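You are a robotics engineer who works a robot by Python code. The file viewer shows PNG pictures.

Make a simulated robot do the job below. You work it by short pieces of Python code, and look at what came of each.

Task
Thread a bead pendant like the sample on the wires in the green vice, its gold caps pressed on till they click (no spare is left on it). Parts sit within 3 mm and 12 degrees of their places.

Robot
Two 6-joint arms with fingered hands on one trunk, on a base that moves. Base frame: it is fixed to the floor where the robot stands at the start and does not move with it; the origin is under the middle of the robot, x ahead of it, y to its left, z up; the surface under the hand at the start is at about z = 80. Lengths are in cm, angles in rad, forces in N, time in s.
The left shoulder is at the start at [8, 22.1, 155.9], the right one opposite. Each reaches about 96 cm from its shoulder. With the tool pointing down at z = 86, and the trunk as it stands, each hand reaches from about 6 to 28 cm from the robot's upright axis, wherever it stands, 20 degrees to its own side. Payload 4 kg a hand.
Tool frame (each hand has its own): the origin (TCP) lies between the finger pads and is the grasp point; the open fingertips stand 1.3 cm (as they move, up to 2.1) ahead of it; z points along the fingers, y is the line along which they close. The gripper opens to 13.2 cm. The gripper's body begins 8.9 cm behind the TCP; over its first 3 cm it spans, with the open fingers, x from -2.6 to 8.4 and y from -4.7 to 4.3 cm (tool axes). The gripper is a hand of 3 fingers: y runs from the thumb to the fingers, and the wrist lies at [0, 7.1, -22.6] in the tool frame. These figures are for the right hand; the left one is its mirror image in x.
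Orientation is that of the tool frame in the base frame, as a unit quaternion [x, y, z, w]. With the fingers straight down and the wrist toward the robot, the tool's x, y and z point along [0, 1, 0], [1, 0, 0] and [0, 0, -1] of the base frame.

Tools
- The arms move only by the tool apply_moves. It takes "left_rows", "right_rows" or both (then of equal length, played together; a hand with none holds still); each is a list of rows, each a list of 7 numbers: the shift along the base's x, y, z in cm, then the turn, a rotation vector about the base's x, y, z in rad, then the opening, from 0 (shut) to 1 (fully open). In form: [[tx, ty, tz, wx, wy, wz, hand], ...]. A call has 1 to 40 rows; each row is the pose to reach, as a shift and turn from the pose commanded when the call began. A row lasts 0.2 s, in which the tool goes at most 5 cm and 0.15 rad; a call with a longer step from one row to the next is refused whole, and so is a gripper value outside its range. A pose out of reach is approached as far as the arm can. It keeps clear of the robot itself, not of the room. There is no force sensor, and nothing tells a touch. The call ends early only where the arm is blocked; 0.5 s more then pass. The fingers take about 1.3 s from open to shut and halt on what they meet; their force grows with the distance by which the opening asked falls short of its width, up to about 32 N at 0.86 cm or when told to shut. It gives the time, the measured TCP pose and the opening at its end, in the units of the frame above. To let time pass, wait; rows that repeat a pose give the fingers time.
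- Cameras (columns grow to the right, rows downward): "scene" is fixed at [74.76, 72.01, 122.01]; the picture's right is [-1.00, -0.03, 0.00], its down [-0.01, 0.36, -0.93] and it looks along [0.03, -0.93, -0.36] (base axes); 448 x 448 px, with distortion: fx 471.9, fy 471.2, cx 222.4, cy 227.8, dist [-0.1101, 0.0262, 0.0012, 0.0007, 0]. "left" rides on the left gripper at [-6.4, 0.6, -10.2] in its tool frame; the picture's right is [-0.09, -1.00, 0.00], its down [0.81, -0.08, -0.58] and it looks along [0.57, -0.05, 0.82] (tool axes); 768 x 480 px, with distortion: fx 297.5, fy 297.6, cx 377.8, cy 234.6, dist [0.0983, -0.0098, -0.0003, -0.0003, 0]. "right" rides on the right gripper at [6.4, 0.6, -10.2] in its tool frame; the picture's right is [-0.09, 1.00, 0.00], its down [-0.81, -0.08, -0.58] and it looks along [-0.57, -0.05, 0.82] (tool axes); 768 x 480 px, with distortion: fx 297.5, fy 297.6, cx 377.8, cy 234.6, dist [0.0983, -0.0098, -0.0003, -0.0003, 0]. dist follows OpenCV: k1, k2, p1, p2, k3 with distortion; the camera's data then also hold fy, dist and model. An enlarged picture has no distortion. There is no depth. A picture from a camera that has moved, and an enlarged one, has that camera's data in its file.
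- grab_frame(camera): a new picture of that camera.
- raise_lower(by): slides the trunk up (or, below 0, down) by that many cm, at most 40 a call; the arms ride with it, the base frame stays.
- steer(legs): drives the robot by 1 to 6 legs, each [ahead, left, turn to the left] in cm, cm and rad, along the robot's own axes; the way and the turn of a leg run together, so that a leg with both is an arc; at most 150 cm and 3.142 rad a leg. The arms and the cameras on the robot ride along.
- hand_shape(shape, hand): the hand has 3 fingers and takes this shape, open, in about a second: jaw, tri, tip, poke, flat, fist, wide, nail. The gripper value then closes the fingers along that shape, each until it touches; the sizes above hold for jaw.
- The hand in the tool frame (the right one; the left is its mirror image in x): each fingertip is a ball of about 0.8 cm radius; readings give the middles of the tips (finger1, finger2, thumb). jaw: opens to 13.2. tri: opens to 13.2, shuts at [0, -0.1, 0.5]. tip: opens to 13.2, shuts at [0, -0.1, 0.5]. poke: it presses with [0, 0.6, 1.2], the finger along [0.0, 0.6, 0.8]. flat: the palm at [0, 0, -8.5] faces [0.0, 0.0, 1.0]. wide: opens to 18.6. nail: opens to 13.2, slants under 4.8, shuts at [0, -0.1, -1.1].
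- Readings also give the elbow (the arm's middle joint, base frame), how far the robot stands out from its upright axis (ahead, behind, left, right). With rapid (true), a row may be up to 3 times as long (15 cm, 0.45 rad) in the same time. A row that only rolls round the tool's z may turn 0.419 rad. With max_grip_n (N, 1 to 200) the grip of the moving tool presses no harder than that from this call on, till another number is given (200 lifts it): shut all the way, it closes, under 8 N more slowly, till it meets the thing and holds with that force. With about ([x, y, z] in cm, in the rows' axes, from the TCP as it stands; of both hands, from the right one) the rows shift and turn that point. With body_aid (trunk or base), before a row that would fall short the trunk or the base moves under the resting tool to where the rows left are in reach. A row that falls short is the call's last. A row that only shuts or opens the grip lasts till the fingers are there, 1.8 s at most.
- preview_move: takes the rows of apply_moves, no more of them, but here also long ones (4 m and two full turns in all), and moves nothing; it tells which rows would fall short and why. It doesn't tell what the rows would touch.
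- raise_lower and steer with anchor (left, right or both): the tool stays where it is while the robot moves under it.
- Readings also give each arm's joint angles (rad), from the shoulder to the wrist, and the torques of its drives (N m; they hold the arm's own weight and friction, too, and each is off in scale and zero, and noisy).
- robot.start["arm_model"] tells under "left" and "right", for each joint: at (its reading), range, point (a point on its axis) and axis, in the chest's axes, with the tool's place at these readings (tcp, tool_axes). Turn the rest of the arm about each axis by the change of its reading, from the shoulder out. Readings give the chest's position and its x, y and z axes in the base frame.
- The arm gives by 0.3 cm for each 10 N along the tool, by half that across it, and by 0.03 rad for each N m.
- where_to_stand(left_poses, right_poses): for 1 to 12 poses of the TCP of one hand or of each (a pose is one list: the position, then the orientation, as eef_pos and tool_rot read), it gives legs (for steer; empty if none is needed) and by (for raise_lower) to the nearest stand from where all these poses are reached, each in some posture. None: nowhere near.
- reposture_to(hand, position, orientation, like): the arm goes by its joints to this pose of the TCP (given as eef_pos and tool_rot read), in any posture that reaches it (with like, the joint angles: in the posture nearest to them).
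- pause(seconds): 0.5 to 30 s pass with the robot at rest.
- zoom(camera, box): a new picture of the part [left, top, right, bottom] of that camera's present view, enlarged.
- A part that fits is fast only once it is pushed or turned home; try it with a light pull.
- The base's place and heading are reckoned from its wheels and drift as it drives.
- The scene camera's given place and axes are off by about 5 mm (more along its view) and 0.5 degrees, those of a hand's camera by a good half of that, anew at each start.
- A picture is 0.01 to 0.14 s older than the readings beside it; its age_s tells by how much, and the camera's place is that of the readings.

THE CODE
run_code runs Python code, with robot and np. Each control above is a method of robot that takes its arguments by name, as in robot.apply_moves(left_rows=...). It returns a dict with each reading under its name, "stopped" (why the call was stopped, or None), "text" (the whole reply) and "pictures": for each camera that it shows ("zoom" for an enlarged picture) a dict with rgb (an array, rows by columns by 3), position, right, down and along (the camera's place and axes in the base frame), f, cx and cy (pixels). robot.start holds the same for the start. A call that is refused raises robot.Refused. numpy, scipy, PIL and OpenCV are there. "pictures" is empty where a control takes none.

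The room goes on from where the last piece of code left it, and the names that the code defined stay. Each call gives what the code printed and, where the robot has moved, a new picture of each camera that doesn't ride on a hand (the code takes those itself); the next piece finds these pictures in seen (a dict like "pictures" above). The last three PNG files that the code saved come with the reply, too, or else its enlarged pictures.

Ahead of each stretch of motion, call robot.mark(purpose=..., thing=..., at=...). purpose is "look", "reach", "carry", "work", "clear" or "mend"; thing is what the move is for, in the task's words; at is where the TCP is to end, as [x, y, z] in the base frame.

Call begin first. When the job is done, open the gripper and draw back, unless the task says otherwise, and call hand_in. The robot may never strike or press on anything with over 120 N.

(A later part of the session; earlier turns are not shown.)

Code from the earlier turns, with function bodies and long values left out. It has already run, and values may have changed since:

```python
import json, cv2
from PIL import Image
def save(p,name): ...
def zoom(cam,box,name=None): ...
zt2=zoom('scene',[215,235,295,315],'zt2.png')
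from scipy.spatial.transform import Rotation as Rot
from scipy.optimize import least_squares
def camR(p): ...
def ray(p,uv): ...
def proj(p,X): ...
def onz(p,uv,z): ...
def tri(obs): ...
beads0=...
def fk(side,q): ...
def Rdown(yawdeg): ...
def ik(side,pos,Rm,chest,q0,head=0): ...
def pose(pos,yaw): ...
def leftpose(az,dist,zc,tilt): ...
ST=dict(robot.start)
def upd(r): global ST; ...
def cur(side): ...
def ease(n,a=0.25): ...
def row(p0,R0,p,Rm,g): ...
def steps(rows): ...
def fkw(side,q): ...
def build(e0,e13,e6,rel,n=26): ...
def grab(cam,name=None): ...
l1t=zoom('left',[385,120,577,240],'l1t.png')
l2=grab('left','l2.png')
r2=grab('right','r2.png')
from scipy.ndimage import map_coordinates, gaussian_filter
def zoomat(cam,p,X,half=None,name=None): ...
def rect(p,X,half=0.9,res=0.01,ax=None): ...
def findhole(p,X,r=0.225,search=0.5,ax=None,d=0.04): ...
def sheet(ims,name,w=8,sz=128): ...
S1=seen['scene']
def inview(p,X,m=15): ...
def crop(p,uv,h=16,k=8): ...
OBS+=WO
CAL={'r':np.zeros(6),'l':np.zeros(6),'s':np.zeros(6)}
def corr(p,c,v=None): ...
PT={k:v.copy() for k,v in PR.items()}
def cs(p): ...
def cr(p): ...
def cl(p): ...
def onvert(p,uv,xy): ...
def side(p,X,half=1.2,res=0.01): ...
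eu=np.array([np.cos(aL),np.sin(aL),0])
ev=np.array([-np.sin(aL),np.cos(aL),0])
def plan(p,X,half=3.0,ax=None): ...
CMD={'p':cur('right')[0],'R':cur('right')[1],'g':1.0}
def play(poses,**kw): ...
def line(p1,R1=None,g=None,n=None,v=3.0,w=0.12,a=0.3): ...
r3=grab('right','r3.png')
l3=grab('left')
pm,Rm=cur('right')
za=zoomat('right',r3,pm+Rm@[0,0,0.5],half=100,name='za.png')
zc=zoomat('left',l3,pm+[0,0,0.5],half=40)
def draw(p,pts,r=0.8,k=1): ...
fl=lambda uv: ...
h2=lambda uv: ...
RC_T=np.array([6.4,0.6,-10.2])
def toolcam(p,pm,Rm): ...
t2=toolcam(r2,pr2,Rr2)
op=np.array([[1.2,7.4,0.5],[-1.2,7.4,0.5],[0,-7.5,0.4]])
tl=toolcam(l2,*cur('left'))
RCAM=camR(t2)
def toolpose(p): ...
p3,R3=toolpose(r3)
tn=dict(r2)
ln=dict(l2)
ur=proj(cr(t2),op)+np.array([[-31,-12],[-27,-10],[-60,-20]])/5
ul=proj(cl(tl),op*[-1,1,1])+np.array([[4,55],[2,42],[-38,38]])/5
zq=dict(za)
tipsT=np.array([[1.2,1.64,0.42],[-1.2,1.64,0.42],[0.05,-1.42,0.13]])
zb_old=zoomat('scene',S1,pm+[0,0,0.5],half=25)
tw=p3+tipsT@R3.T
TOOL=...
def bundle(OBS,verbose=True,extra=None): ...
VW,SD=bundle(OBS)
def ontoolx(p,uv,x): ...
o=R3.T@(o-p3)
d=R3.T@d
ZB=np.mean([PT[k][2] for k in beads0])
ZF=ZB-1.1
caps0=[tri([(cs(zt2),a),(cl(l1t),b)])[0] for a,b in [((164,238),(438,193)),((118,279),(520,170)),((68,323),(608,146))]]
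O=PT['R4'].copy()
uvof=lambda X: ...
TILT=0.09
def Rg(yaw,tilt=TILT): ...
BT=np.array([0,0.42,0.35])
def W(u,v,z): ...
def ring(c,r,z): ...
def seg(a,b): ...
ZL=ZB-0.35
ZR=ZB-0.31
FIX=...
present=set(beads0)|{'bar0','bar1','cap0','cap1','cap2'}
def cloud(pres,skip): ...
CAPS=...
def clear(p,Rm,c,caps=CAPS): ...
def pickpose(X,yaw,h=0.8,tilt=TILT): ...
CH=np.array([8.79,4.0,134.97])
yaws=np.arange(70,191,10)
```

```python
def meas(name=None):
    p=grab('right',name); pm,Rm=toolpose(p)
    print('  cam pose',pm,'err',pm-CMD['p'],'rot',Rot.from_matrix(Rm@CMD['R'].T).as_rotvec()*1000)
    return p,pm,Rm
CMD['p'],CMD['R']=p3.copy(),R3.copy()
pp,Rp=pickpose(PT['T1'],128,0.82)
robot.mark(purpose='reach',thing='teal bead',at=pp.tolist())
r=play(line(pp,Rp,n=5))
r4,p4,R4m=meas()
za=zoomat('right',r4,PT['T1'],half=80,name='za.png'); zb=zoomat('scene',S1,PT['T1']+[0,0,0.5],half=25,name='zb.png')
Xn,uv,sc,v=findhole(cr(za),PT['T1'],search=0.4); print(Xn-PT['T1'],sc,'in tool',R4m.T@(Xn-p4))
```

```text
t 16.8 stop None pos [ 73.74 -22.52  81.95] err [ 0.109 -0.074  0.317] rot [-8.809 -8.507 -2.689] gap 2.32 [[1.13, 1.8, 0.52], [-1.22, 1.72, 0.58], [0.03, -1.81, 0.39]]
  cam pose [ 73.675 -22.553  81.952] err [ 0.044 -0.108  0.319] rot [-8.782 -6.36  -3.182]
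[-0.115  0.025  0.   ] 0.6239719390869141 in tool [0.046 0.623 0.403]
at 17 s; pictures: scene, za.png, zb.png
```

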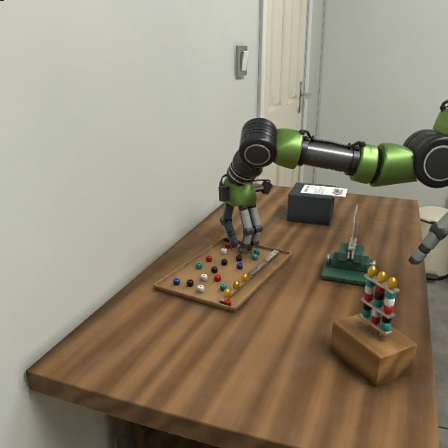

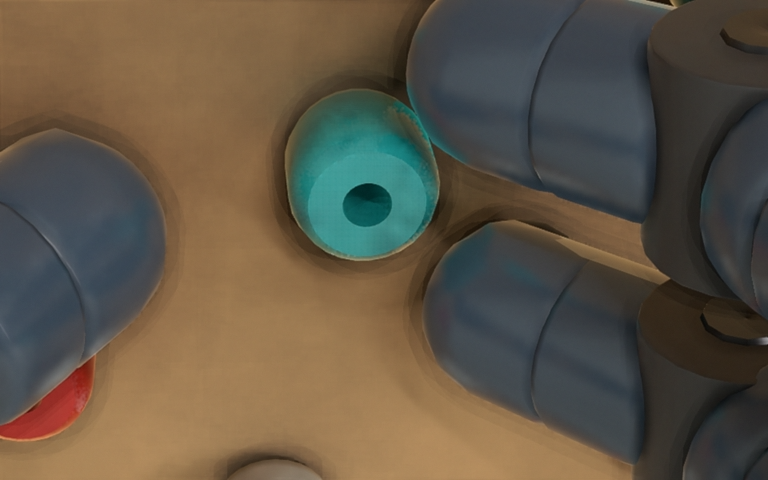

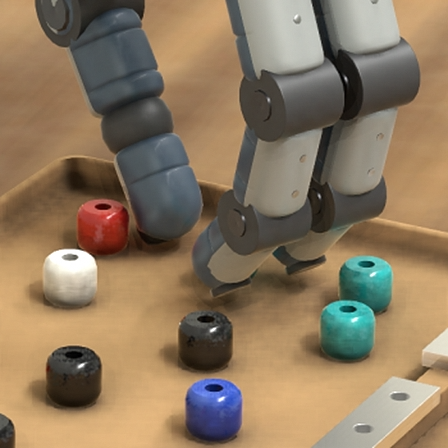

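```python
TILT=0.0
def Rg(yaw,tilt=0.0): return Rdown(yaw)@Rot.from_euler('x',-tilt).as_matrix()
def pickpose(X,yaw,z=81.88,dx=0,dy=0.38):
    Rm=Rg(yaw); return np.array([X[0],X[1],z])-Rm@[dx,dy,0],Rm
pp,Rp=pickpose(PT['T1']+[-0.05,0.01,0],128,81.9)
r=play(line(pp,Rp,n=2))
r4,p4,R4m=meas()
za=zoomat('right',r4,PT['T1'],half=80,name='za.png'); zb=zoomat('scene',S1,PT['T1']+[0,0,0.5],half=25,name='zb.png')
zc=zoomat('left',l3,PT['T1'],half=40); Image.fromarray(zc['rgb'][::-1,::-1]).save('zc.png')
Xn,uv,sc,v=findhole(cr(za),PT['T1'],search=0.4); print(Xn-PT['T1'],sc,'in tool',R4m.T@(Xn-p4))
```

```text
t 17.8 stop None pos [ 73.31 -22.41  81.99] err [-0.228 -0.029  0.09 ] rot [ 0.651 -1.891 -3.279] gap 2.15 [[1.13, 1.8, 0.52], [-1.22, 1.72, 0.58], [-0.02, -2.01, 0.47]]
  cam pose [ 73.411 -22.465  81.918] err [-0.126 -0.084  0.018] rot [-0.202 -1.527 -3.731]
[-0.145  0.015  0.   ] 0.62430739402771 in tool [-0.078  0.432  0.318]
at 18 s; pictures: scene, za.png, zb.png, zc.png
```

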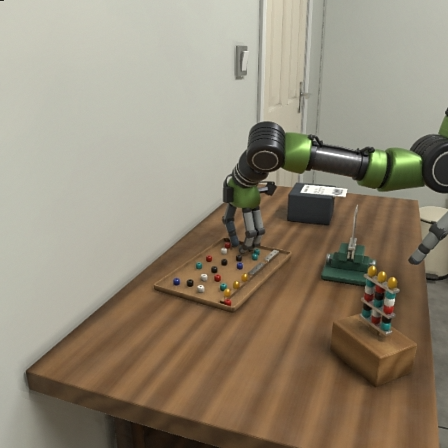

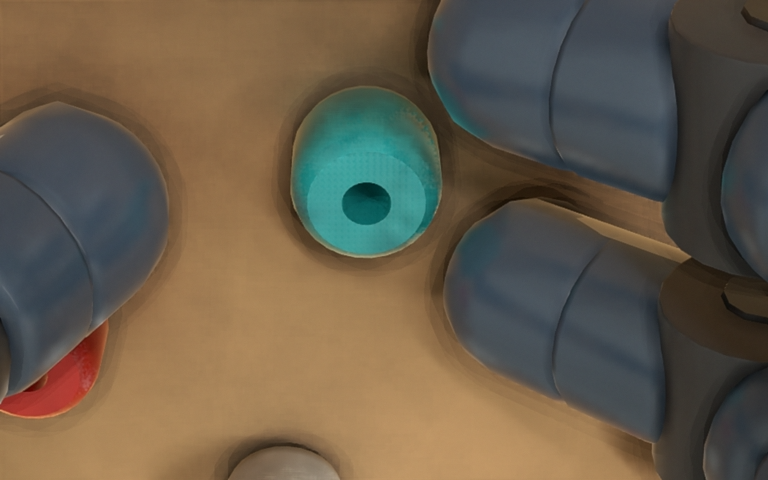

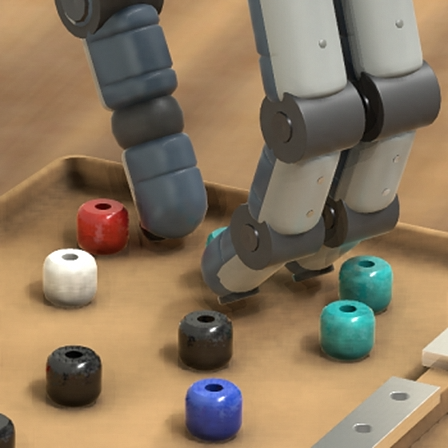

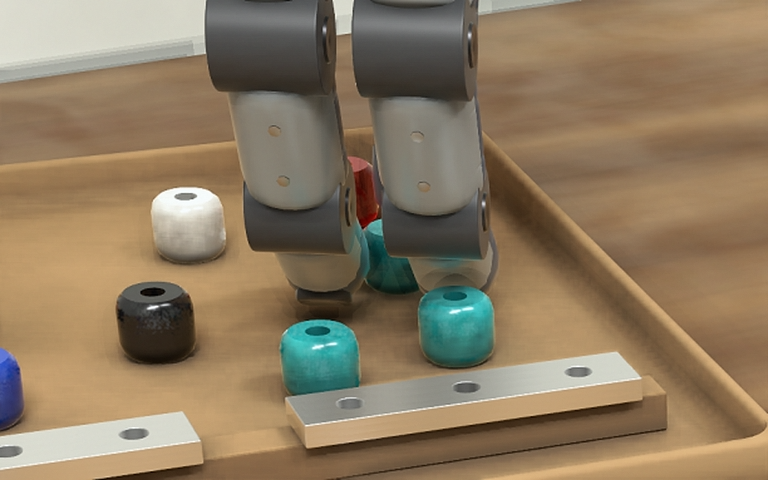

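```python
robot.mark(purpose='reach',thing='teal bead',at=CMD['p'].tolist())
r=play([(CMD['p'],CMD['R'],0.0)],max_grip_n=6)
r5,p5,R5=meas()
za=zoomat('right',r5,PT['T1'],half=80,name='za.png'); zb=zoomat('scene',S1,PT['T1']+[0,0,0.5],half=25,name='zb.png')
Xn,uv,sc,v=findhole(cr(za),PT['T1'],search=0.5); print(Xn-PT['T1'],sc,'in tool',R5.T@(Xn-p5))
```

```text
t 19.3 stop None pos [ 73.32 -22.39  82.01] err [-0.218 -0.009  0.11 ] rot [ 0.651 -1.891 -3.279] gap 0.34 [[1.23, 0.89, 0.52], [-1.11, 0.88, 0.5], [-0.07, -0.63, 0.4]]
  cam pose [ 73.417 -22.439  81.937] err [-0.121 -0.059  0.037] rot [ 0.091 -1.249 -3.234]
[-0.185 -0.015  0.   ] 0.3841603100299835 in tool [-0.008  0.415  0.338]
at 19 s; pictures: scene, za.png, zb.png
```

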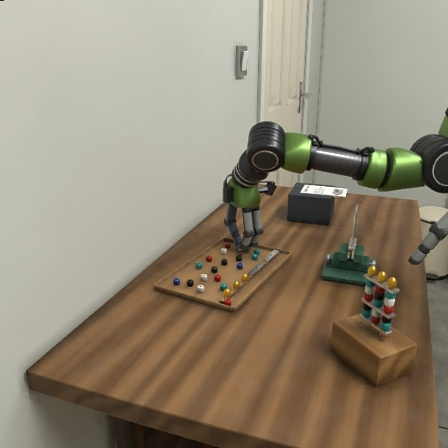

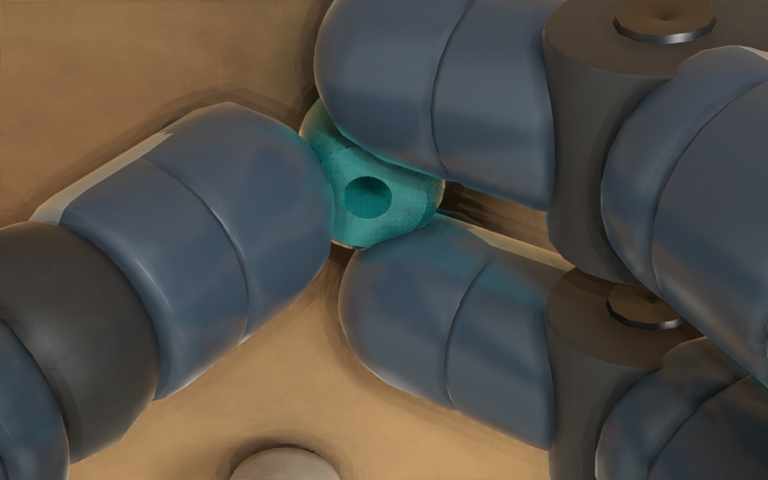

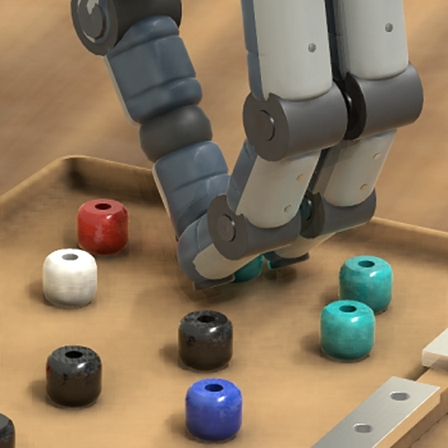

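```python
robot.mark(purpose='carry',thing='teal bead',at=[51.5,-14.9,95.5])
r=play(line(CMD['p']+[0,0,2.2],n=3))
r6,p6,R6=meas()
Xb=p6+R6@[0,0.415,0.338]
za=zoomat('right',r6,Xb,half=64,name='za.png'); zb=zoomat('scene',S1,Xb,half=25)
zc=zoomat('left',l3,Xb,half=30); 
Image.fromarray(zc['rgb'][::-1,::-1]).save('zc.png'); Image.fromarray(cv2.resize(zb['rgb'],None,fx=2,fy=2,interpolation=cv2.INTER_CUBIC)).save('zb.png')
Xn,uv,sc,v=findhole(cr(za),Xb,search=0.5); print(sc,'in tool',R6.T@(Xn-p6))
```

```text
t 20.5 stop None pos [ 73.41 -22.3   84.2 ] err [-0.128  0.081  0.1  ] rot [ 1.302 -3.782 -3.279] gap 0.02 [[1.15, 0.56, 0.45], [-1.24, 0.62, 0.39], [-0.02, -0.4, 0.19]]
  cam pose [ 73.53  -22.525  84.069] err [-0.007 -0.144 -0.031] rot [ 1.183 -2.772 -2.663]
0.16554392874240875 in tool [0.266 0.831 0.337]
at 20 s; pictures: scene, za.png, zc.png, zb.png
```

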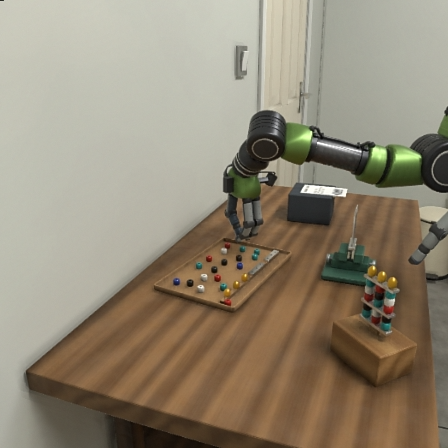

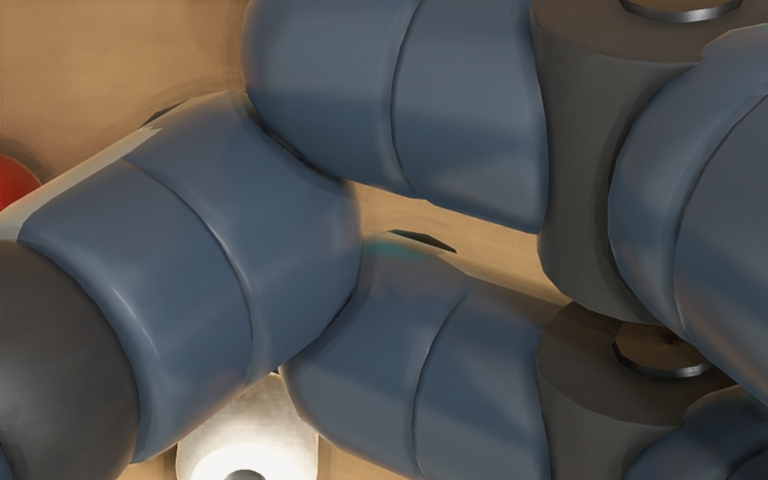

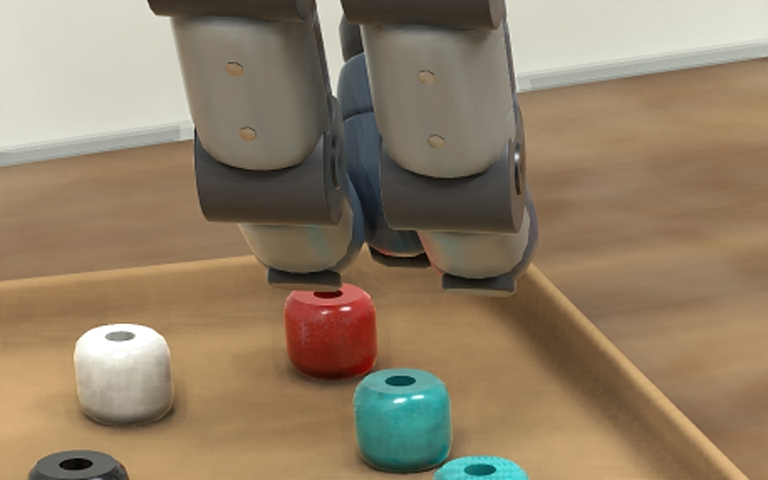

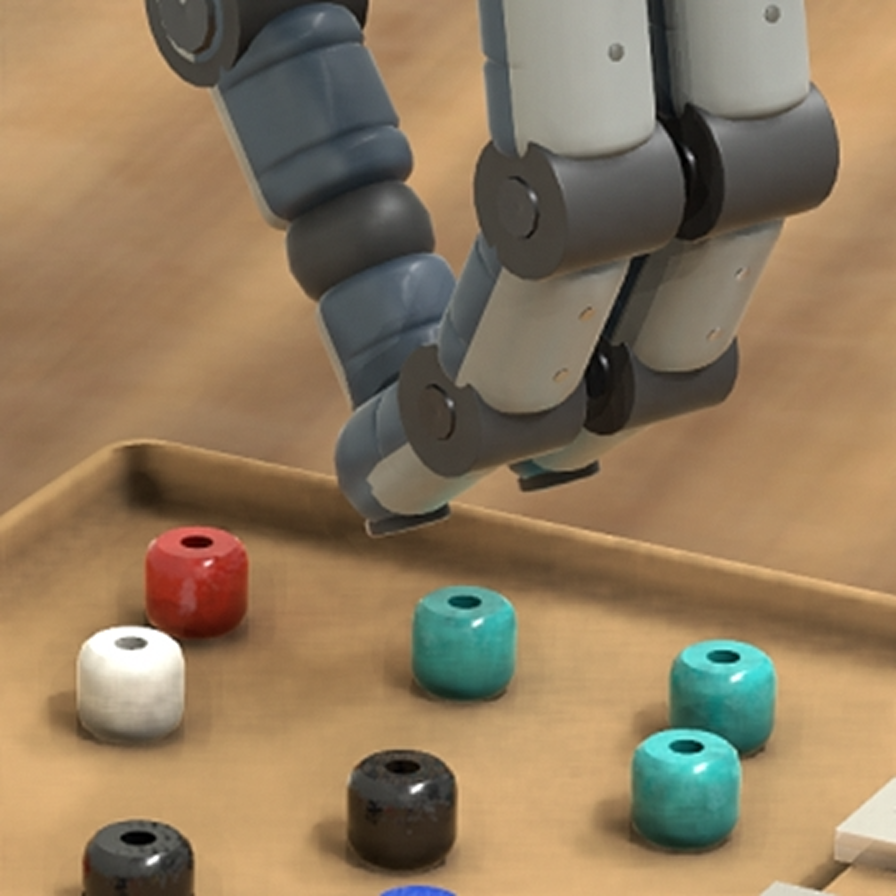

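```python
X,e=tri([(cl(zc),fl((305,280))),(cs(zb),h2((407,520)))]); print('nail2 now',X,R6.T@(X-p6),e)
X,e=tri([(cl(zc),fl((478,286))),(cs(zb),h2((558,476)))]); print('nail1 now',X,R6.T@(X-p6),e)
zb2=zoomat('scene',S1,PT['T1']+[0,0,0.5],half=25); zc2=zoomat('left',l3,PT['T1'],half=40)
X,e=tri([(cl(zc2),fl((324,299))),(cs(zb2),(237,297))]); print('nail2 then',X,R4m.T@(X-p4),e)
print('thumb nail',[ (z,onz(cs(zb2),(152,238),z), R4m.T@(onz(cs(zb2),(152,238),z)-p4)) for z in (80.5,80.8,81.1)])
for k in ['T1','T2','R1','W1']:
    a=findhole(cs(zb2),PT[k],search=0.4,d=0.05); b=findhole(cl(zc2),PT[k],search=0.4,d=0.05)
    print(k,a[0]-PT[k],b[0]-PT[k],round(a[2],2),round(b[2],2))
def drawc(im,p,c,r,z,k=1,col=(255,0,255)):
    t=np.linspace(0,2*np.pi,60); uv=(proj(p,np.c_[c[0]+r*np.cos(t),c[1]+r*np.sin(t),np.full(60,z)])+.5)*k-.5
    cv2.polylines(im,[np.round(uv*8).astype(np.int32)],True,col,1,cv2.LINE_AA,3)
im=zc['rgb'].copy()
for k in ['T1','W1','R1']:
    for r_,z in [(0.5,ZB),(0.64,ZB-.25),(0.64,ZB-.85),(0.5,ZB-1.1)]: drawc(im,cl(zc),PT[k],r_,z)
Image.fromarray(im[::-1,::-1]).save('zc.png')
tw6=p6+np.array(ST['right_fingertips'])@R6.T
Image.fromarray(draw(cs(zb),tw6,k=2)).save('zb.png'); Image.fromarray(draw(cl(zc),tw6)[::-1,::-1]).save('za.png')
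```

```text
nail2 now [ 73.943 -21.059  83.023] [-1.222  0.905  1.049] [0.013223071963375556, 0.013223071963404926]
nail1 now [ 72.106 -22.437  83.051] [1.073 0.944 1.015] [0.021287908028670432, 0.021287908028648037]
nail2 then [ 73.206 -20.155  80.764] [-1.252  1.953  1.153] [0.017485979348118852, 0.017485979348078065]
thumb nail [(80.5, array([ 75.294, -24.322,  80.5  ]), array([-0.348, -2.62 ,  1.421])), (80.8, array([ 75.289, -23.623,  80.8  ]), array([-0.774, -2.065,  1.121])), (81.1, array([ 75.285, -22.923,  81.1  ]), array([-1.199, -1.509,  0.821]))]
T1 [-0.125  0.115  0.   ] [-0.205  0.205  0.   ] 0.78 0.88
T2 [-0.015  0.035  0.   ] [-0.075  0.095  0.   ] 0.81 0.73
R1 [-0.025  0.035  0.   ] [-0.095  0.115  0.   ] 0.91 0.78
W1 [-0.025  0.035  0.   ] [-0.115  0.125  0.   ] 0.5 0.46
at 20 s; pictures: zc.png, zb.png, za.png
```

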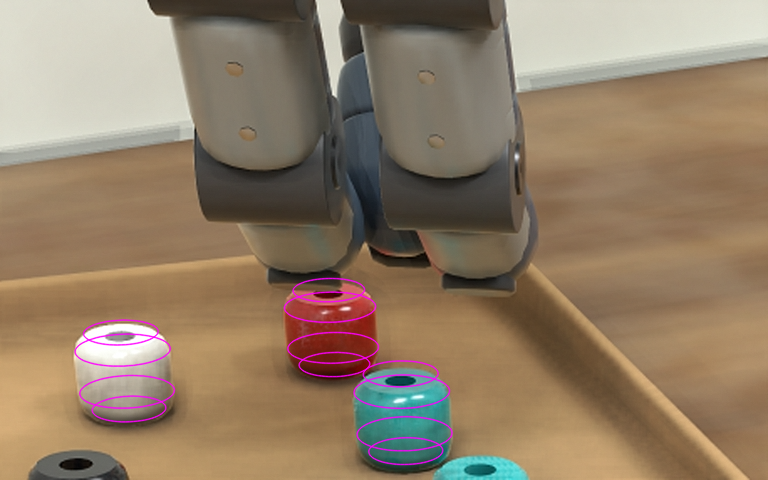

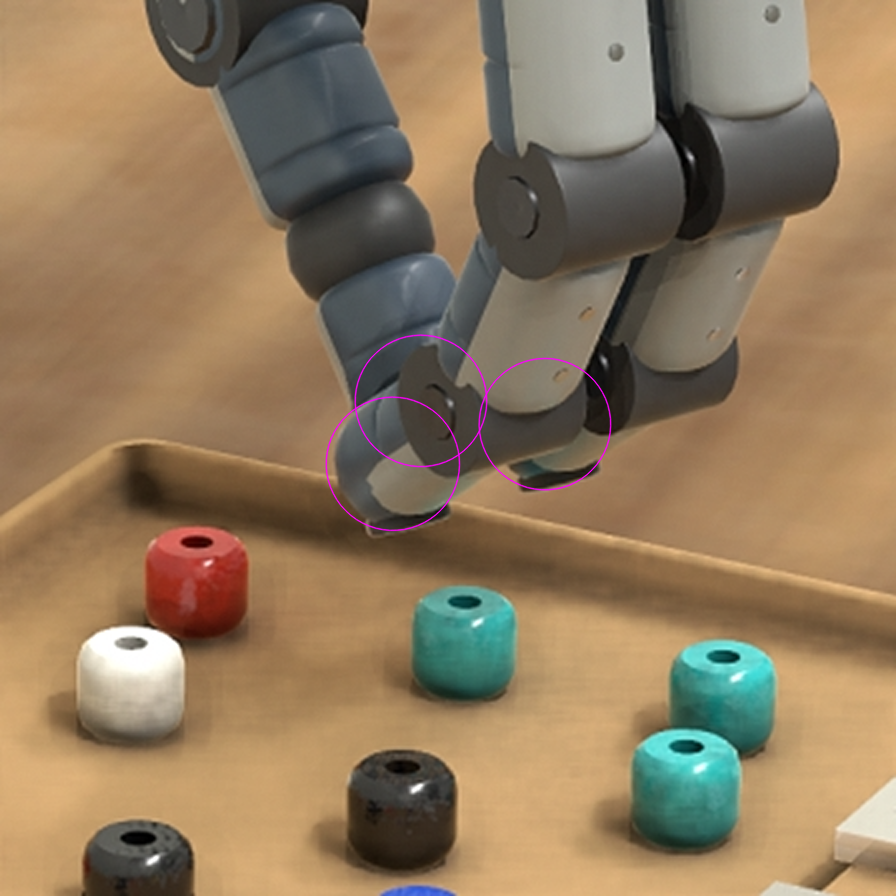

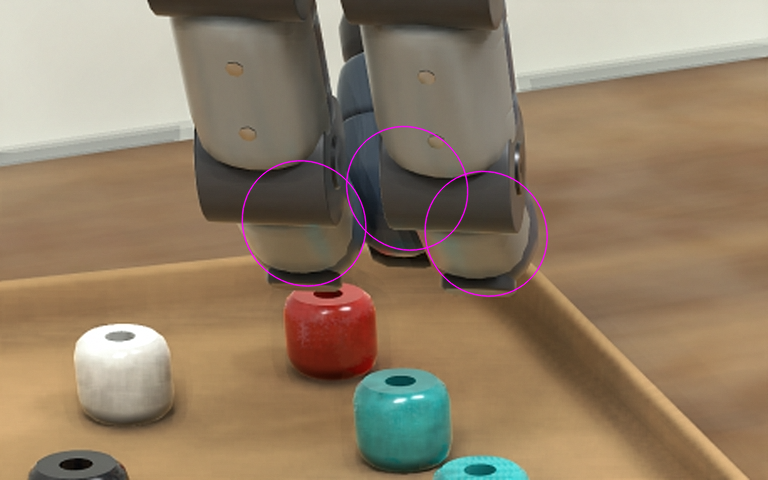

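```python
robot.mark(purpose='mend',thing='teal bead',at=CMD['p'].tolist())
r=upd(robot.hand_shape(shape='nail',hand='right')); CMD['g']=1.0; print(r['right_fingertips'],r['right_eef_pos'])
r=play([(CMD['p'],CMD['R'],0.16)])
r6,p6,R6=meas('r6.png')
tw6=p6+np.array(ST['right_fingertips'])@R6.T; Xb=tw6.mean(0)
zb=zoomat('scene',S1,Xb-[0,0,1],half=25); zc=zoomat('left',l3,Xb-[0,0,1],half=40)
Image.fromarray(draw(cs(zb),tw6,k=2)).save('zb.png'); Image.fromarray(draw(cl(zc),tw6)[::-1,::-1]).save('zc.png')
za=zoomat('right',r6,Xb,half=100); Image.fromarray(draw(cr(za),tw6)).save('za.png')
```

```text
[[1.27, 7.17, 0.61], [-1.16, 6.58, 0.78], [0.0, -7.17, 0.54]] [73.4, -22.31, 84.22]
t 23.9 stop None pos [ 73.41 -22.31  84.22] err [-0.128  0.071  0.12 ] rot [ 0.651 -1.891 -3.279] gap 2.17 [[1.18, 1.91, -1.15], [-1.2, 1.75, -1.04], [0.0, -1.88, -1.2]]
  cam pose [ 73.529 -22.537  84.088] err [-0.009 -0.156 -0.012] rot [ 0.847 -2.757 -2.359]
at 24 s; pictures: scene, zb.png, zc.png, za.png
```

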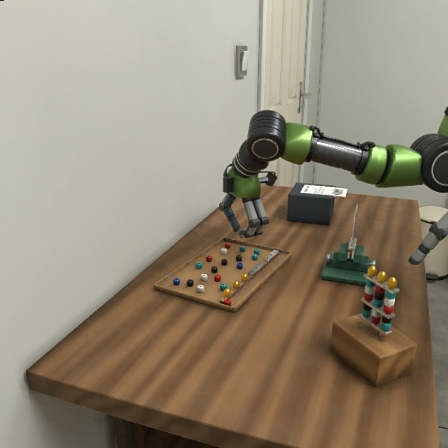

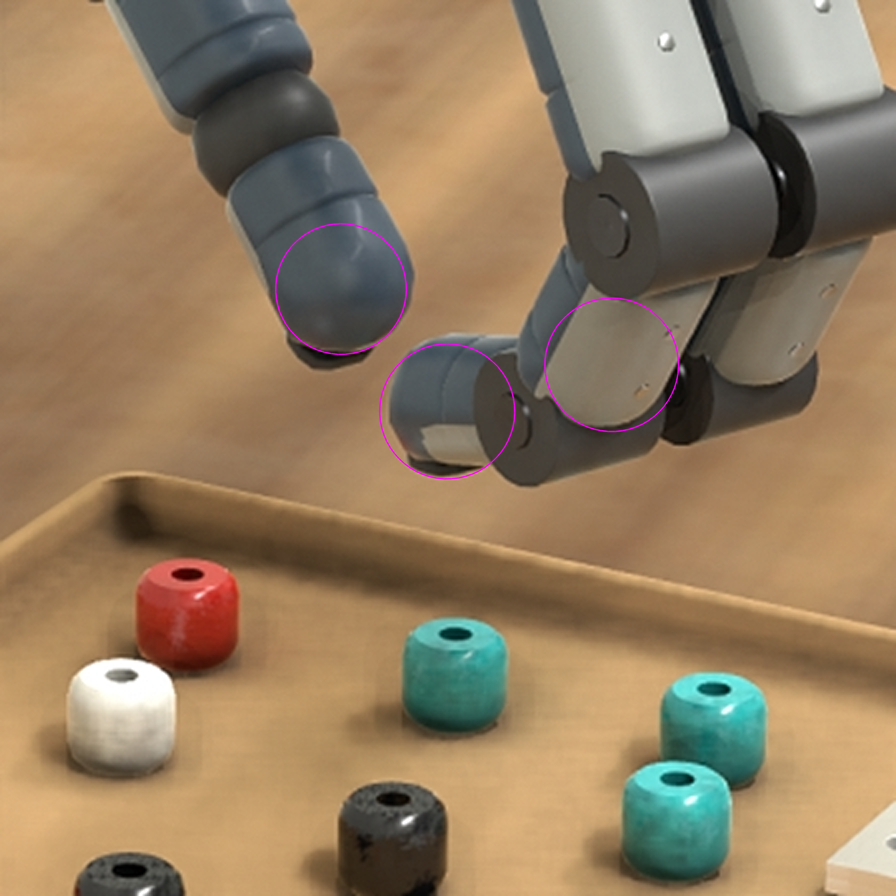

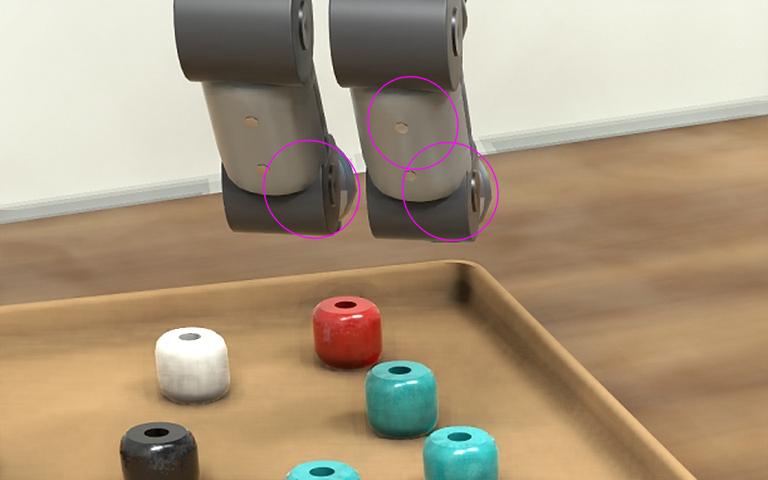

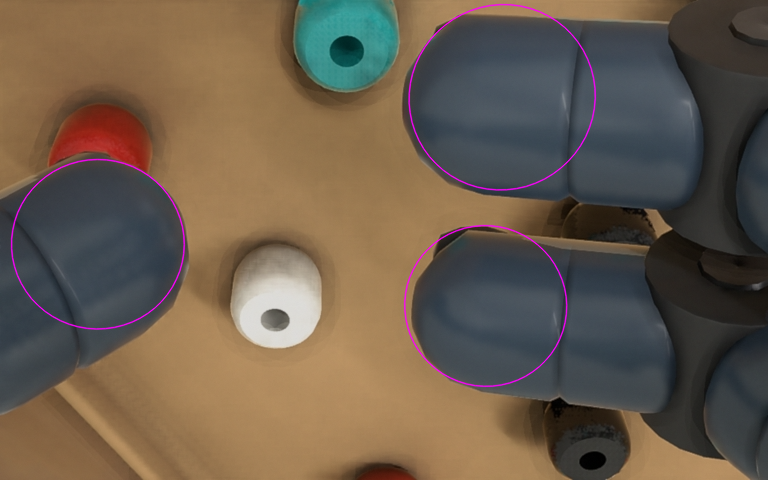

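```python
PT['T1']=PT['T1']+[-0.11,0.08,0]
r=upd(robot.hand_shape(shape='tip',hand='right')); CMD['g']=1.0
r=play([(CMD['p'],CMD['R'],0.15)])
pp,Rp=pickpose(PT['T1']+[-0.03,0.05,0],128,81.75)
robot.mark(purpose='reach',thing='teal bead',at=pp.tolist())
r=play(line(pp,Rp,n=4))
r4,p4,R4m=meas()
za=zoomat('right',r4,PT['T1'],half=80,name='za.png'); zb=zoomat('scene',S1,PT['T1']+[0,0,0.5],half=25,name='zb.png')
zc=zoomat('left',l3,PT['T1'],half=40); Image.fromarray(zc['rgb'][::-1,::-1]).save('zc.png')
Xn,uv,sc,v=findhole(cr(za),PT['T1'],search=0.4); print(Xn-PT['T1'],sc,'in tool',R4m.T@(Xn-p4))
```

```text
t 27.4 stop None pos [ 73.41 -22.31  84.22] err [-0.128  0.071  0.12 ] rot [ 0.651 -1.891 -3.279] gap 1.9 [[1.18, 1.8, 0.54], [-1.2, 1.78, 0.51], [0.04, -1.67, 0.39]]
t 28.6 stop None pos [ 73.42 -22.31  81.83] err [-0.028 -0.049  0.08 ] rot [ 0.651 -1.891 -3.279] gap 1.95 [[1.18, 1.8, 0.54], [-1.2, 1.78, 0.51], [0.06, -1.9, 0.41]]
  cam pose [ 73.418 -22.329  81.86 ] err [-0.029 -0.068  0.11 ] rot [-0.909 -2.422 -3.158]
[-0.095 -0.005  0.   ] 0.6270331144332886 in tool [0.021 0.413 0.26 ]
at 29 s; pictures: scene, za.png, zb.png, zc.png
```

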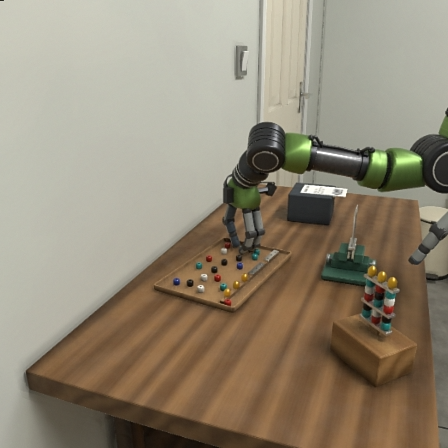

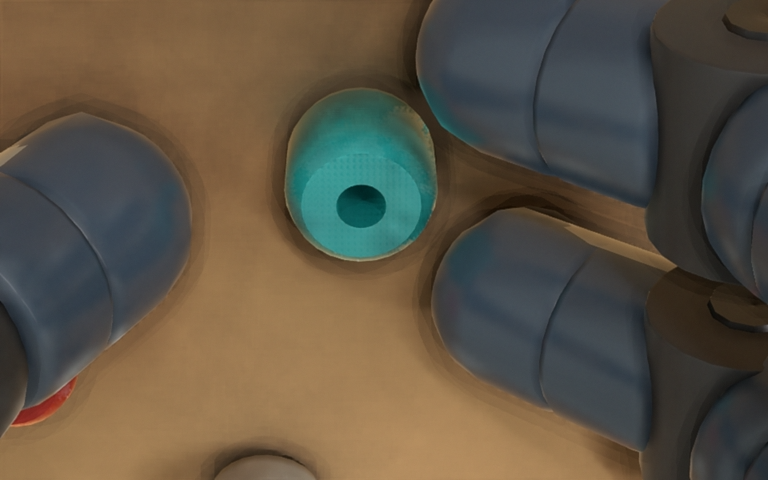

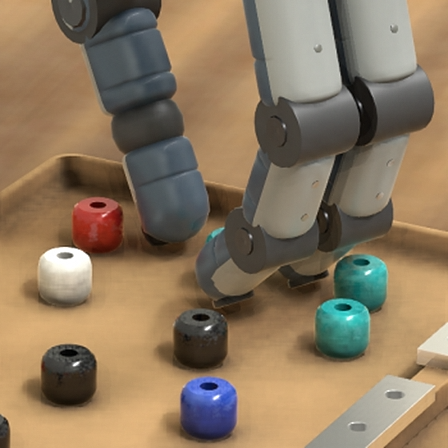

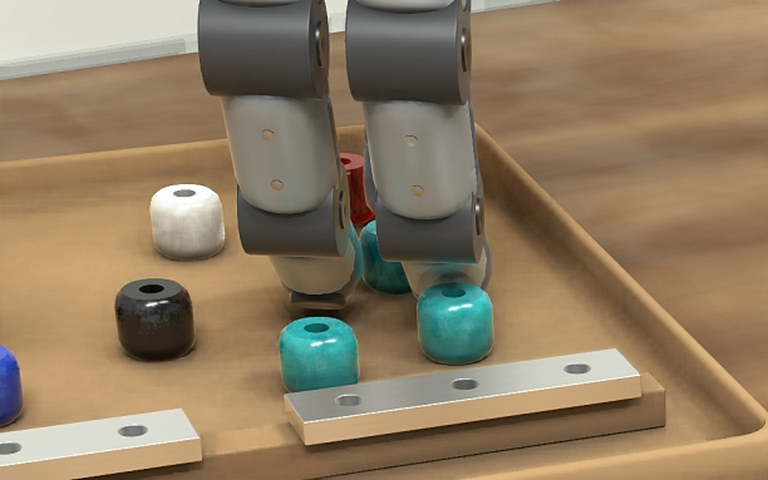

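```python
r=play([(CMD['p'],CMD['R'],0.0)],max_grip_n=2)
r5,p5,R5=meas()
za=zoomat('right',r5,PT['T1'],half=64,name='za.png'); zb=zoomat('scene',S1,PT['T1']+[0,0,0.5],half=25,name='zb.png')
zc=zoomat('left',l3,PT['T1'],half=30); Image.fromarray(zc['rgb'][::-1,::-1]).save('zc.png')
Xn,uv,sc,v=findhole(cr(za),PT['T1'],search=0.3); print(Xn-PT['T1'],sc,'in tool',R5.T@(Xn-p5))
```

```text
t 29.4 stop None pos [ 73.37 -22.41  81.8 ] err [-0.078 -0.149  0.05 ] rot [-0.589 -4.433 -3.279] gap 0.18 [[1.2, 0.87, 0.64], [-1.17, 1.16, 0.52], [0.02, -1.07, 0.54]]
  cam pose [ 73.519 -22.349  81.926] err [ 0.071 -0.088  0.176] rot [-1.87  -4.086 -1.325]
[ 0.205 -0.075  0.   ] 0.5432504415512085 in tool [-0.105  0.252  0.326]
at 29 s; pictures: scene, za.png, zb.png, zc.png
```

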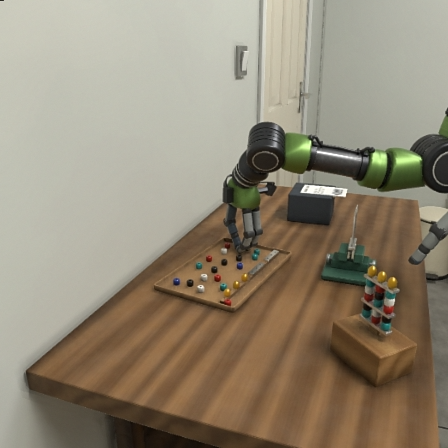

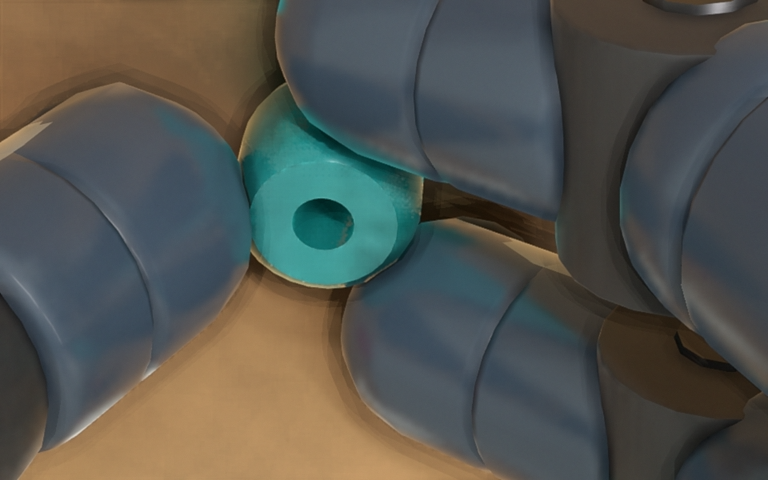

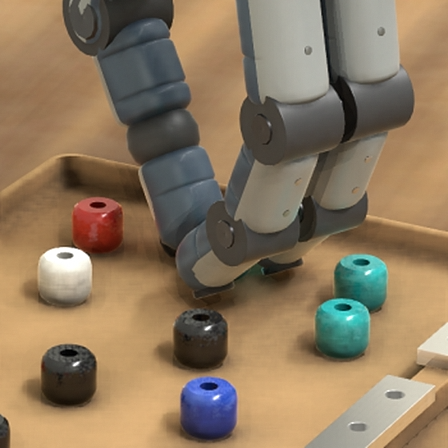

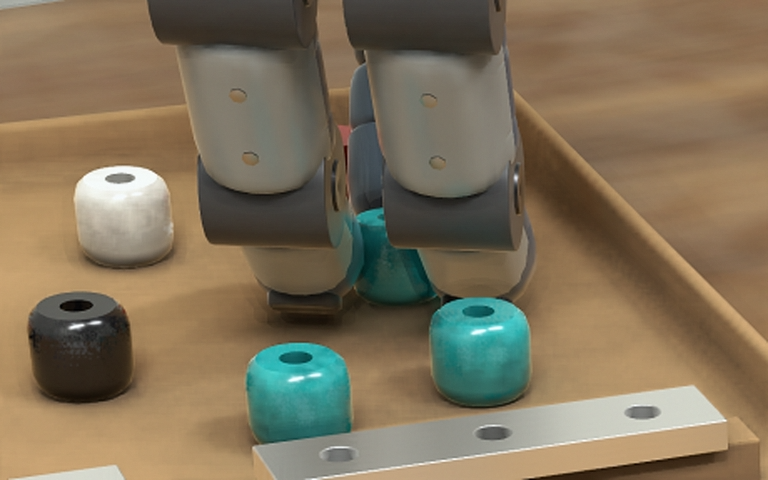

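```python
robot.mark(purpose='carry',thing='teal bead',at=[51.5,-14.9,95.5])
r=play(line(CMD['p']+[0,0,2.2],n=3))
r6,p6,R6=meas()
Xb=p6+R6@[0,0.35,0.3]
za=zoomat('right',r6,Xb,half=64,name='za.png'); zb=zoomat('scene',S1,Xb,half=25)
zc=zoomat('left',l3,Xb,half=30); 
Image.fromarray(zc['rgb'][::-1,::-1]).save('zc.png'); Image.fromarray(cv2.resize(zb['rgb'],None,fx=2,fy=2,interpolation=cv2.INTER_CUBIC)).save('zb.png')
Xn,uv,sc,v=findhole(cr(za),Xb,search=0.4); print(sc,'in tool',R6.T@(Xn-p6))
```

```text
t 30.5 stop None pos [ 73.48 -22.21  83.99] err [0.032 0.051 0.04 ] rot [ 1.302 -3.782 -3.279] gap 0.22 [[1.22, 0.81, 0.48], [-1.17, 1.16, 0.52], [0.01, -1.02, 0.32]]
  cam pose [ 73.54  -22.28   83.884] err [ 0.093 -0.02  -0.066] rot [ 0.076 -2.516 -3.442]
0.4614129662513733 in tool [-0.116  0.279  0.3  ]
at 31 s; pictures: scene, za.png, zc.png, zb.png
```

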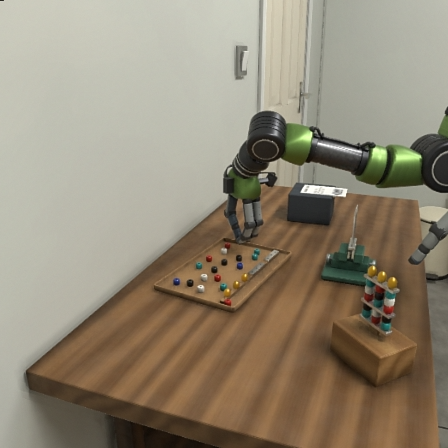

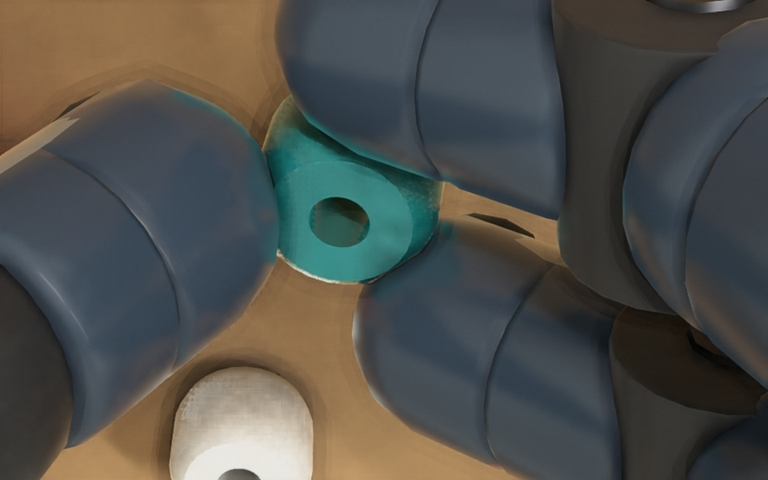

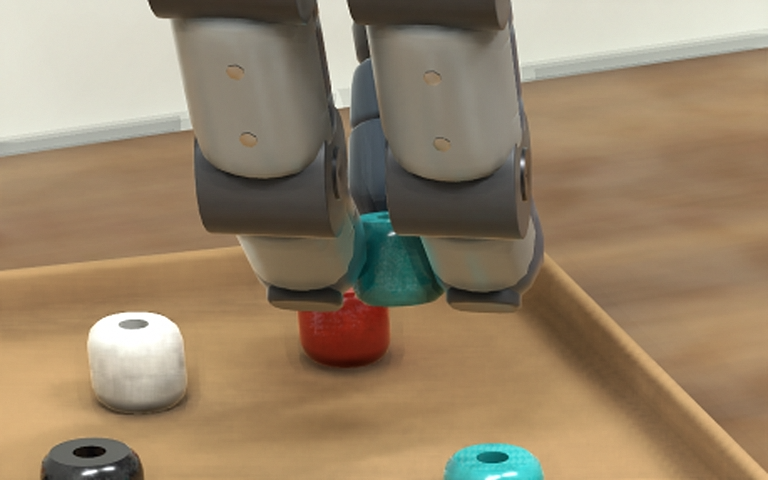

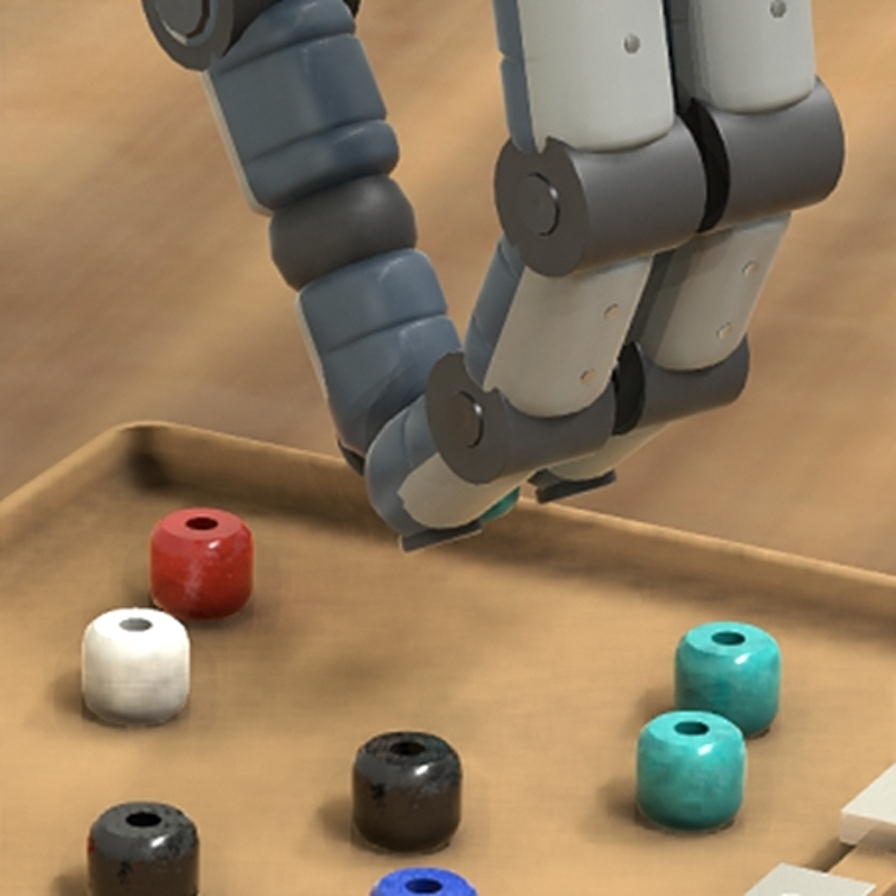

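```python
def frame(ax):
    ax=ax/np.linalg.norm(ax); a=np.cross([0,1.,0],ax); a/=np.linalg.norm(a); return a,np.cross(ax,a),ax
BP=dict(rh=0.215,rt=0.5,ro=0.64,hs=0.22,H=1.1)
def contours(p,x,bp=BP,n=48):
    c=x[:3]; a,b,ax=frame(np.array([x[3],x[4],1.])); t=np.linspace(0,2*np.pi,n,endpoint=False); cir=np.cos(t)[:,None]*a+np.sin(t)[:,None]*b; tan=-np.sin(t)[:,None]*a+np.cos(t)[:,None]*b
    d=c-p['position']; d/=np.linalg.norm(d); s=np.cross(d,ax); s/=np.linalg.norm(s)
    hs=np.linspace(bp['hs']+.05,bp['H']-bp['hs']-.05,10)[:,None]
    Pts=np.vstack([c+bp['rh']*cir,c+bp['rt']*cir,c+bp['ro']*s-hs*ax,c-bp['ro']*s-hs*ax])
    Tn=np.vstack([tan,tan,np.tile(ax,(20,1))]); kind=np.r_[np.zeros(n),np.ones(n),np.full(20,2)].astype(int)
    return Pts,Tn,kind
def occluded(p,Pts,caps,m=0.0):
    o=np.array(p['position']); occ=np.zeros(len(Pts),bool); d=Pts-o; L_=np.linalg.norm(d,axis=1); d=d/L_[:,None]
    for a,b,r_ in caps:
        for u in np.linspace(0,1,6):
            c=a+(b-a)*u; t=d@(c-o); dist=np.linalg.norm(np.cross(d,c-o),axis=1); occ|=(dist<r_+m)&(t<L_+0.25)
    return occ
def handcaps(pm,Rm):
    f=np.array(ST['right_fingertips']); 
    return [(pm+Rm@f[i],pm+Rm@(f[i]+d),r_) for i,d,r_ in [(0,[0,1.7,-1.6],0.8),(1,[0,1.7,-1.6],0.8),(2,[0,-1.1,-1.75],0.88)]]
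def edges(p,uv,nr,w):
    I=np.log(gaussian_filter(p['rgb'].astype(np.float32),(1,1,0))+15); s=np.arange(-w,w+.01,0.5)
    X=uv[:,None,:]+s[None,:,None]*nr[:,None,:]
    V=np.stack([map_coordinates(I[...,c],[X[...,1],X[...,0]],order=1,mode='nearest') for c in range(3)],-1)
    G=np.linalg.norm(V[:,4:]-V[:,:-4],axis=-1); s=s[2:-2]; j=(G*np.exp(-.5*(s/(w*.9))**2)).argmax(1)
    return s[j],G[np.arange(len(j)),j]
def fitbead(p,x0,caps=(),bp=BP,free=(),zsig=0.15,view=True):
    x=np.array(x0,float); bp=dict(bp); z0=x[2]
    for w in (12,9,6,4,4):
        Pts,Tn,kind=contours(p,x,bp); uv=proj(p,Pts); tv=proj(p,Pts+0.01*Tn)-uv; nr=np.c_[tv[:,1],-tv[:,0]]; nr/=np.linalg.norm(nr,axis=1)[:,None]
        s,g=edges(p,uv,nr,w); tg=uv+s[:,None]*nr
        wt=(~occluded(p,Pts,caps,0.01))*np.clip(g/0.06,0,1)*np.array([1,0.7,1.0])[kind]
        def f(y):
            b=dict(bp); b.update(zip(free,y[5:]))
            return np.r_[wt*((proj(p,contours(p,y[:5],b)[0])-tg)*nr).sum(1),(y[2]-z0)/zsig,y[3:5]/0.3]
        so=least_squares(f,np.r_[x,[bp[k] for k in free]],loss='cauchy',f_scale=1.0); x=so.x[:5]; bp.update(zip(free,so.x[5:]))
    im=p['rgb'].copy(); uv=proj(p,contours(p,x,bp)[0])
    for q,w_ in zip(uv,wt): cv2.circle(im,(int(q[0]*8),int(q[1]*8)),8,(255,0,255) if w_>0.2 else (255,255,0),-1,cv2.LINE_AA,3)
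    c=proj(p,x[:3]).astype(int); im=cv2.copyMakeBorder(im,160,160,160,160,cv2.BORDER_CONSTANT)[c[1]:c[1]+320,c[0]:c[0]+320]
    return x,bp,im
ims=[]
for k in ['W1','K2','R2','T2']:
    z=cr(zoomat('right',r6,PT[k])); X=findhole(z,PT[k],search=0.4)[0]
    x,bp,im=fitbead(z,[*X,0,0],handcaps(p6,R6),free=('rh','rt','ro'),zsig=0.001); ims.append(im); print(k,x[:3]-PT[k],np.degrees(x[3:]),bp)
x,bp,im=fitbead(cr(za),[*Xn,0,0],handcaps(p6,R6)); ims.append(im)
print('held top',R6.T@(x[:3]-p6),'axis',R6.T@np.r_[x[3:],1])
sheet(ims,'s1.png',w=3,sz=400)
```

```text
W1 [-0.052 -0.065 -0.   ] [4.3   2.232] {'rh': np.float64(0.20921971526902677), 'rt': np.float64(0.5632368944363733), 'ro': np.float64(0.6421880364826611), 'hs': 0.22, 'H': 1.1}
K2 [-0.037 -0.117 -0.   ] [ 0.987 -0.229] {'rh': np.float64(0.1971343410099411), 'rt': np.float64(0.49189192412324406), 'ro': np.float64(0.6262783824689596), 'hs': 0.22, 'H': 1.1}
R2 [-0.077 -0.108 -0.   ] [1.344 1.987] {'rh': np.float64(0.20043336626759045), 'rt': np.float64(0.5178169854588188), 'ro': np.float64(0.6228791306208877), 'hs': 0.22, 'H': 1.1}
T2 [ 0.022 -0.058 -0.   ] [-0.007 -0.069] {'rh': np.float64(0.20342973844321469), 'rt': np.float64(0.4936771977147907), 'ro': np.float64(0.6505555562326343), 'hs': 0.22, 'H': 1.1}
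held top [-0.112  0.283  0.318] axis [-0.109 -0.153 -1.   ]
at 31 s; pictures: s1.png
```

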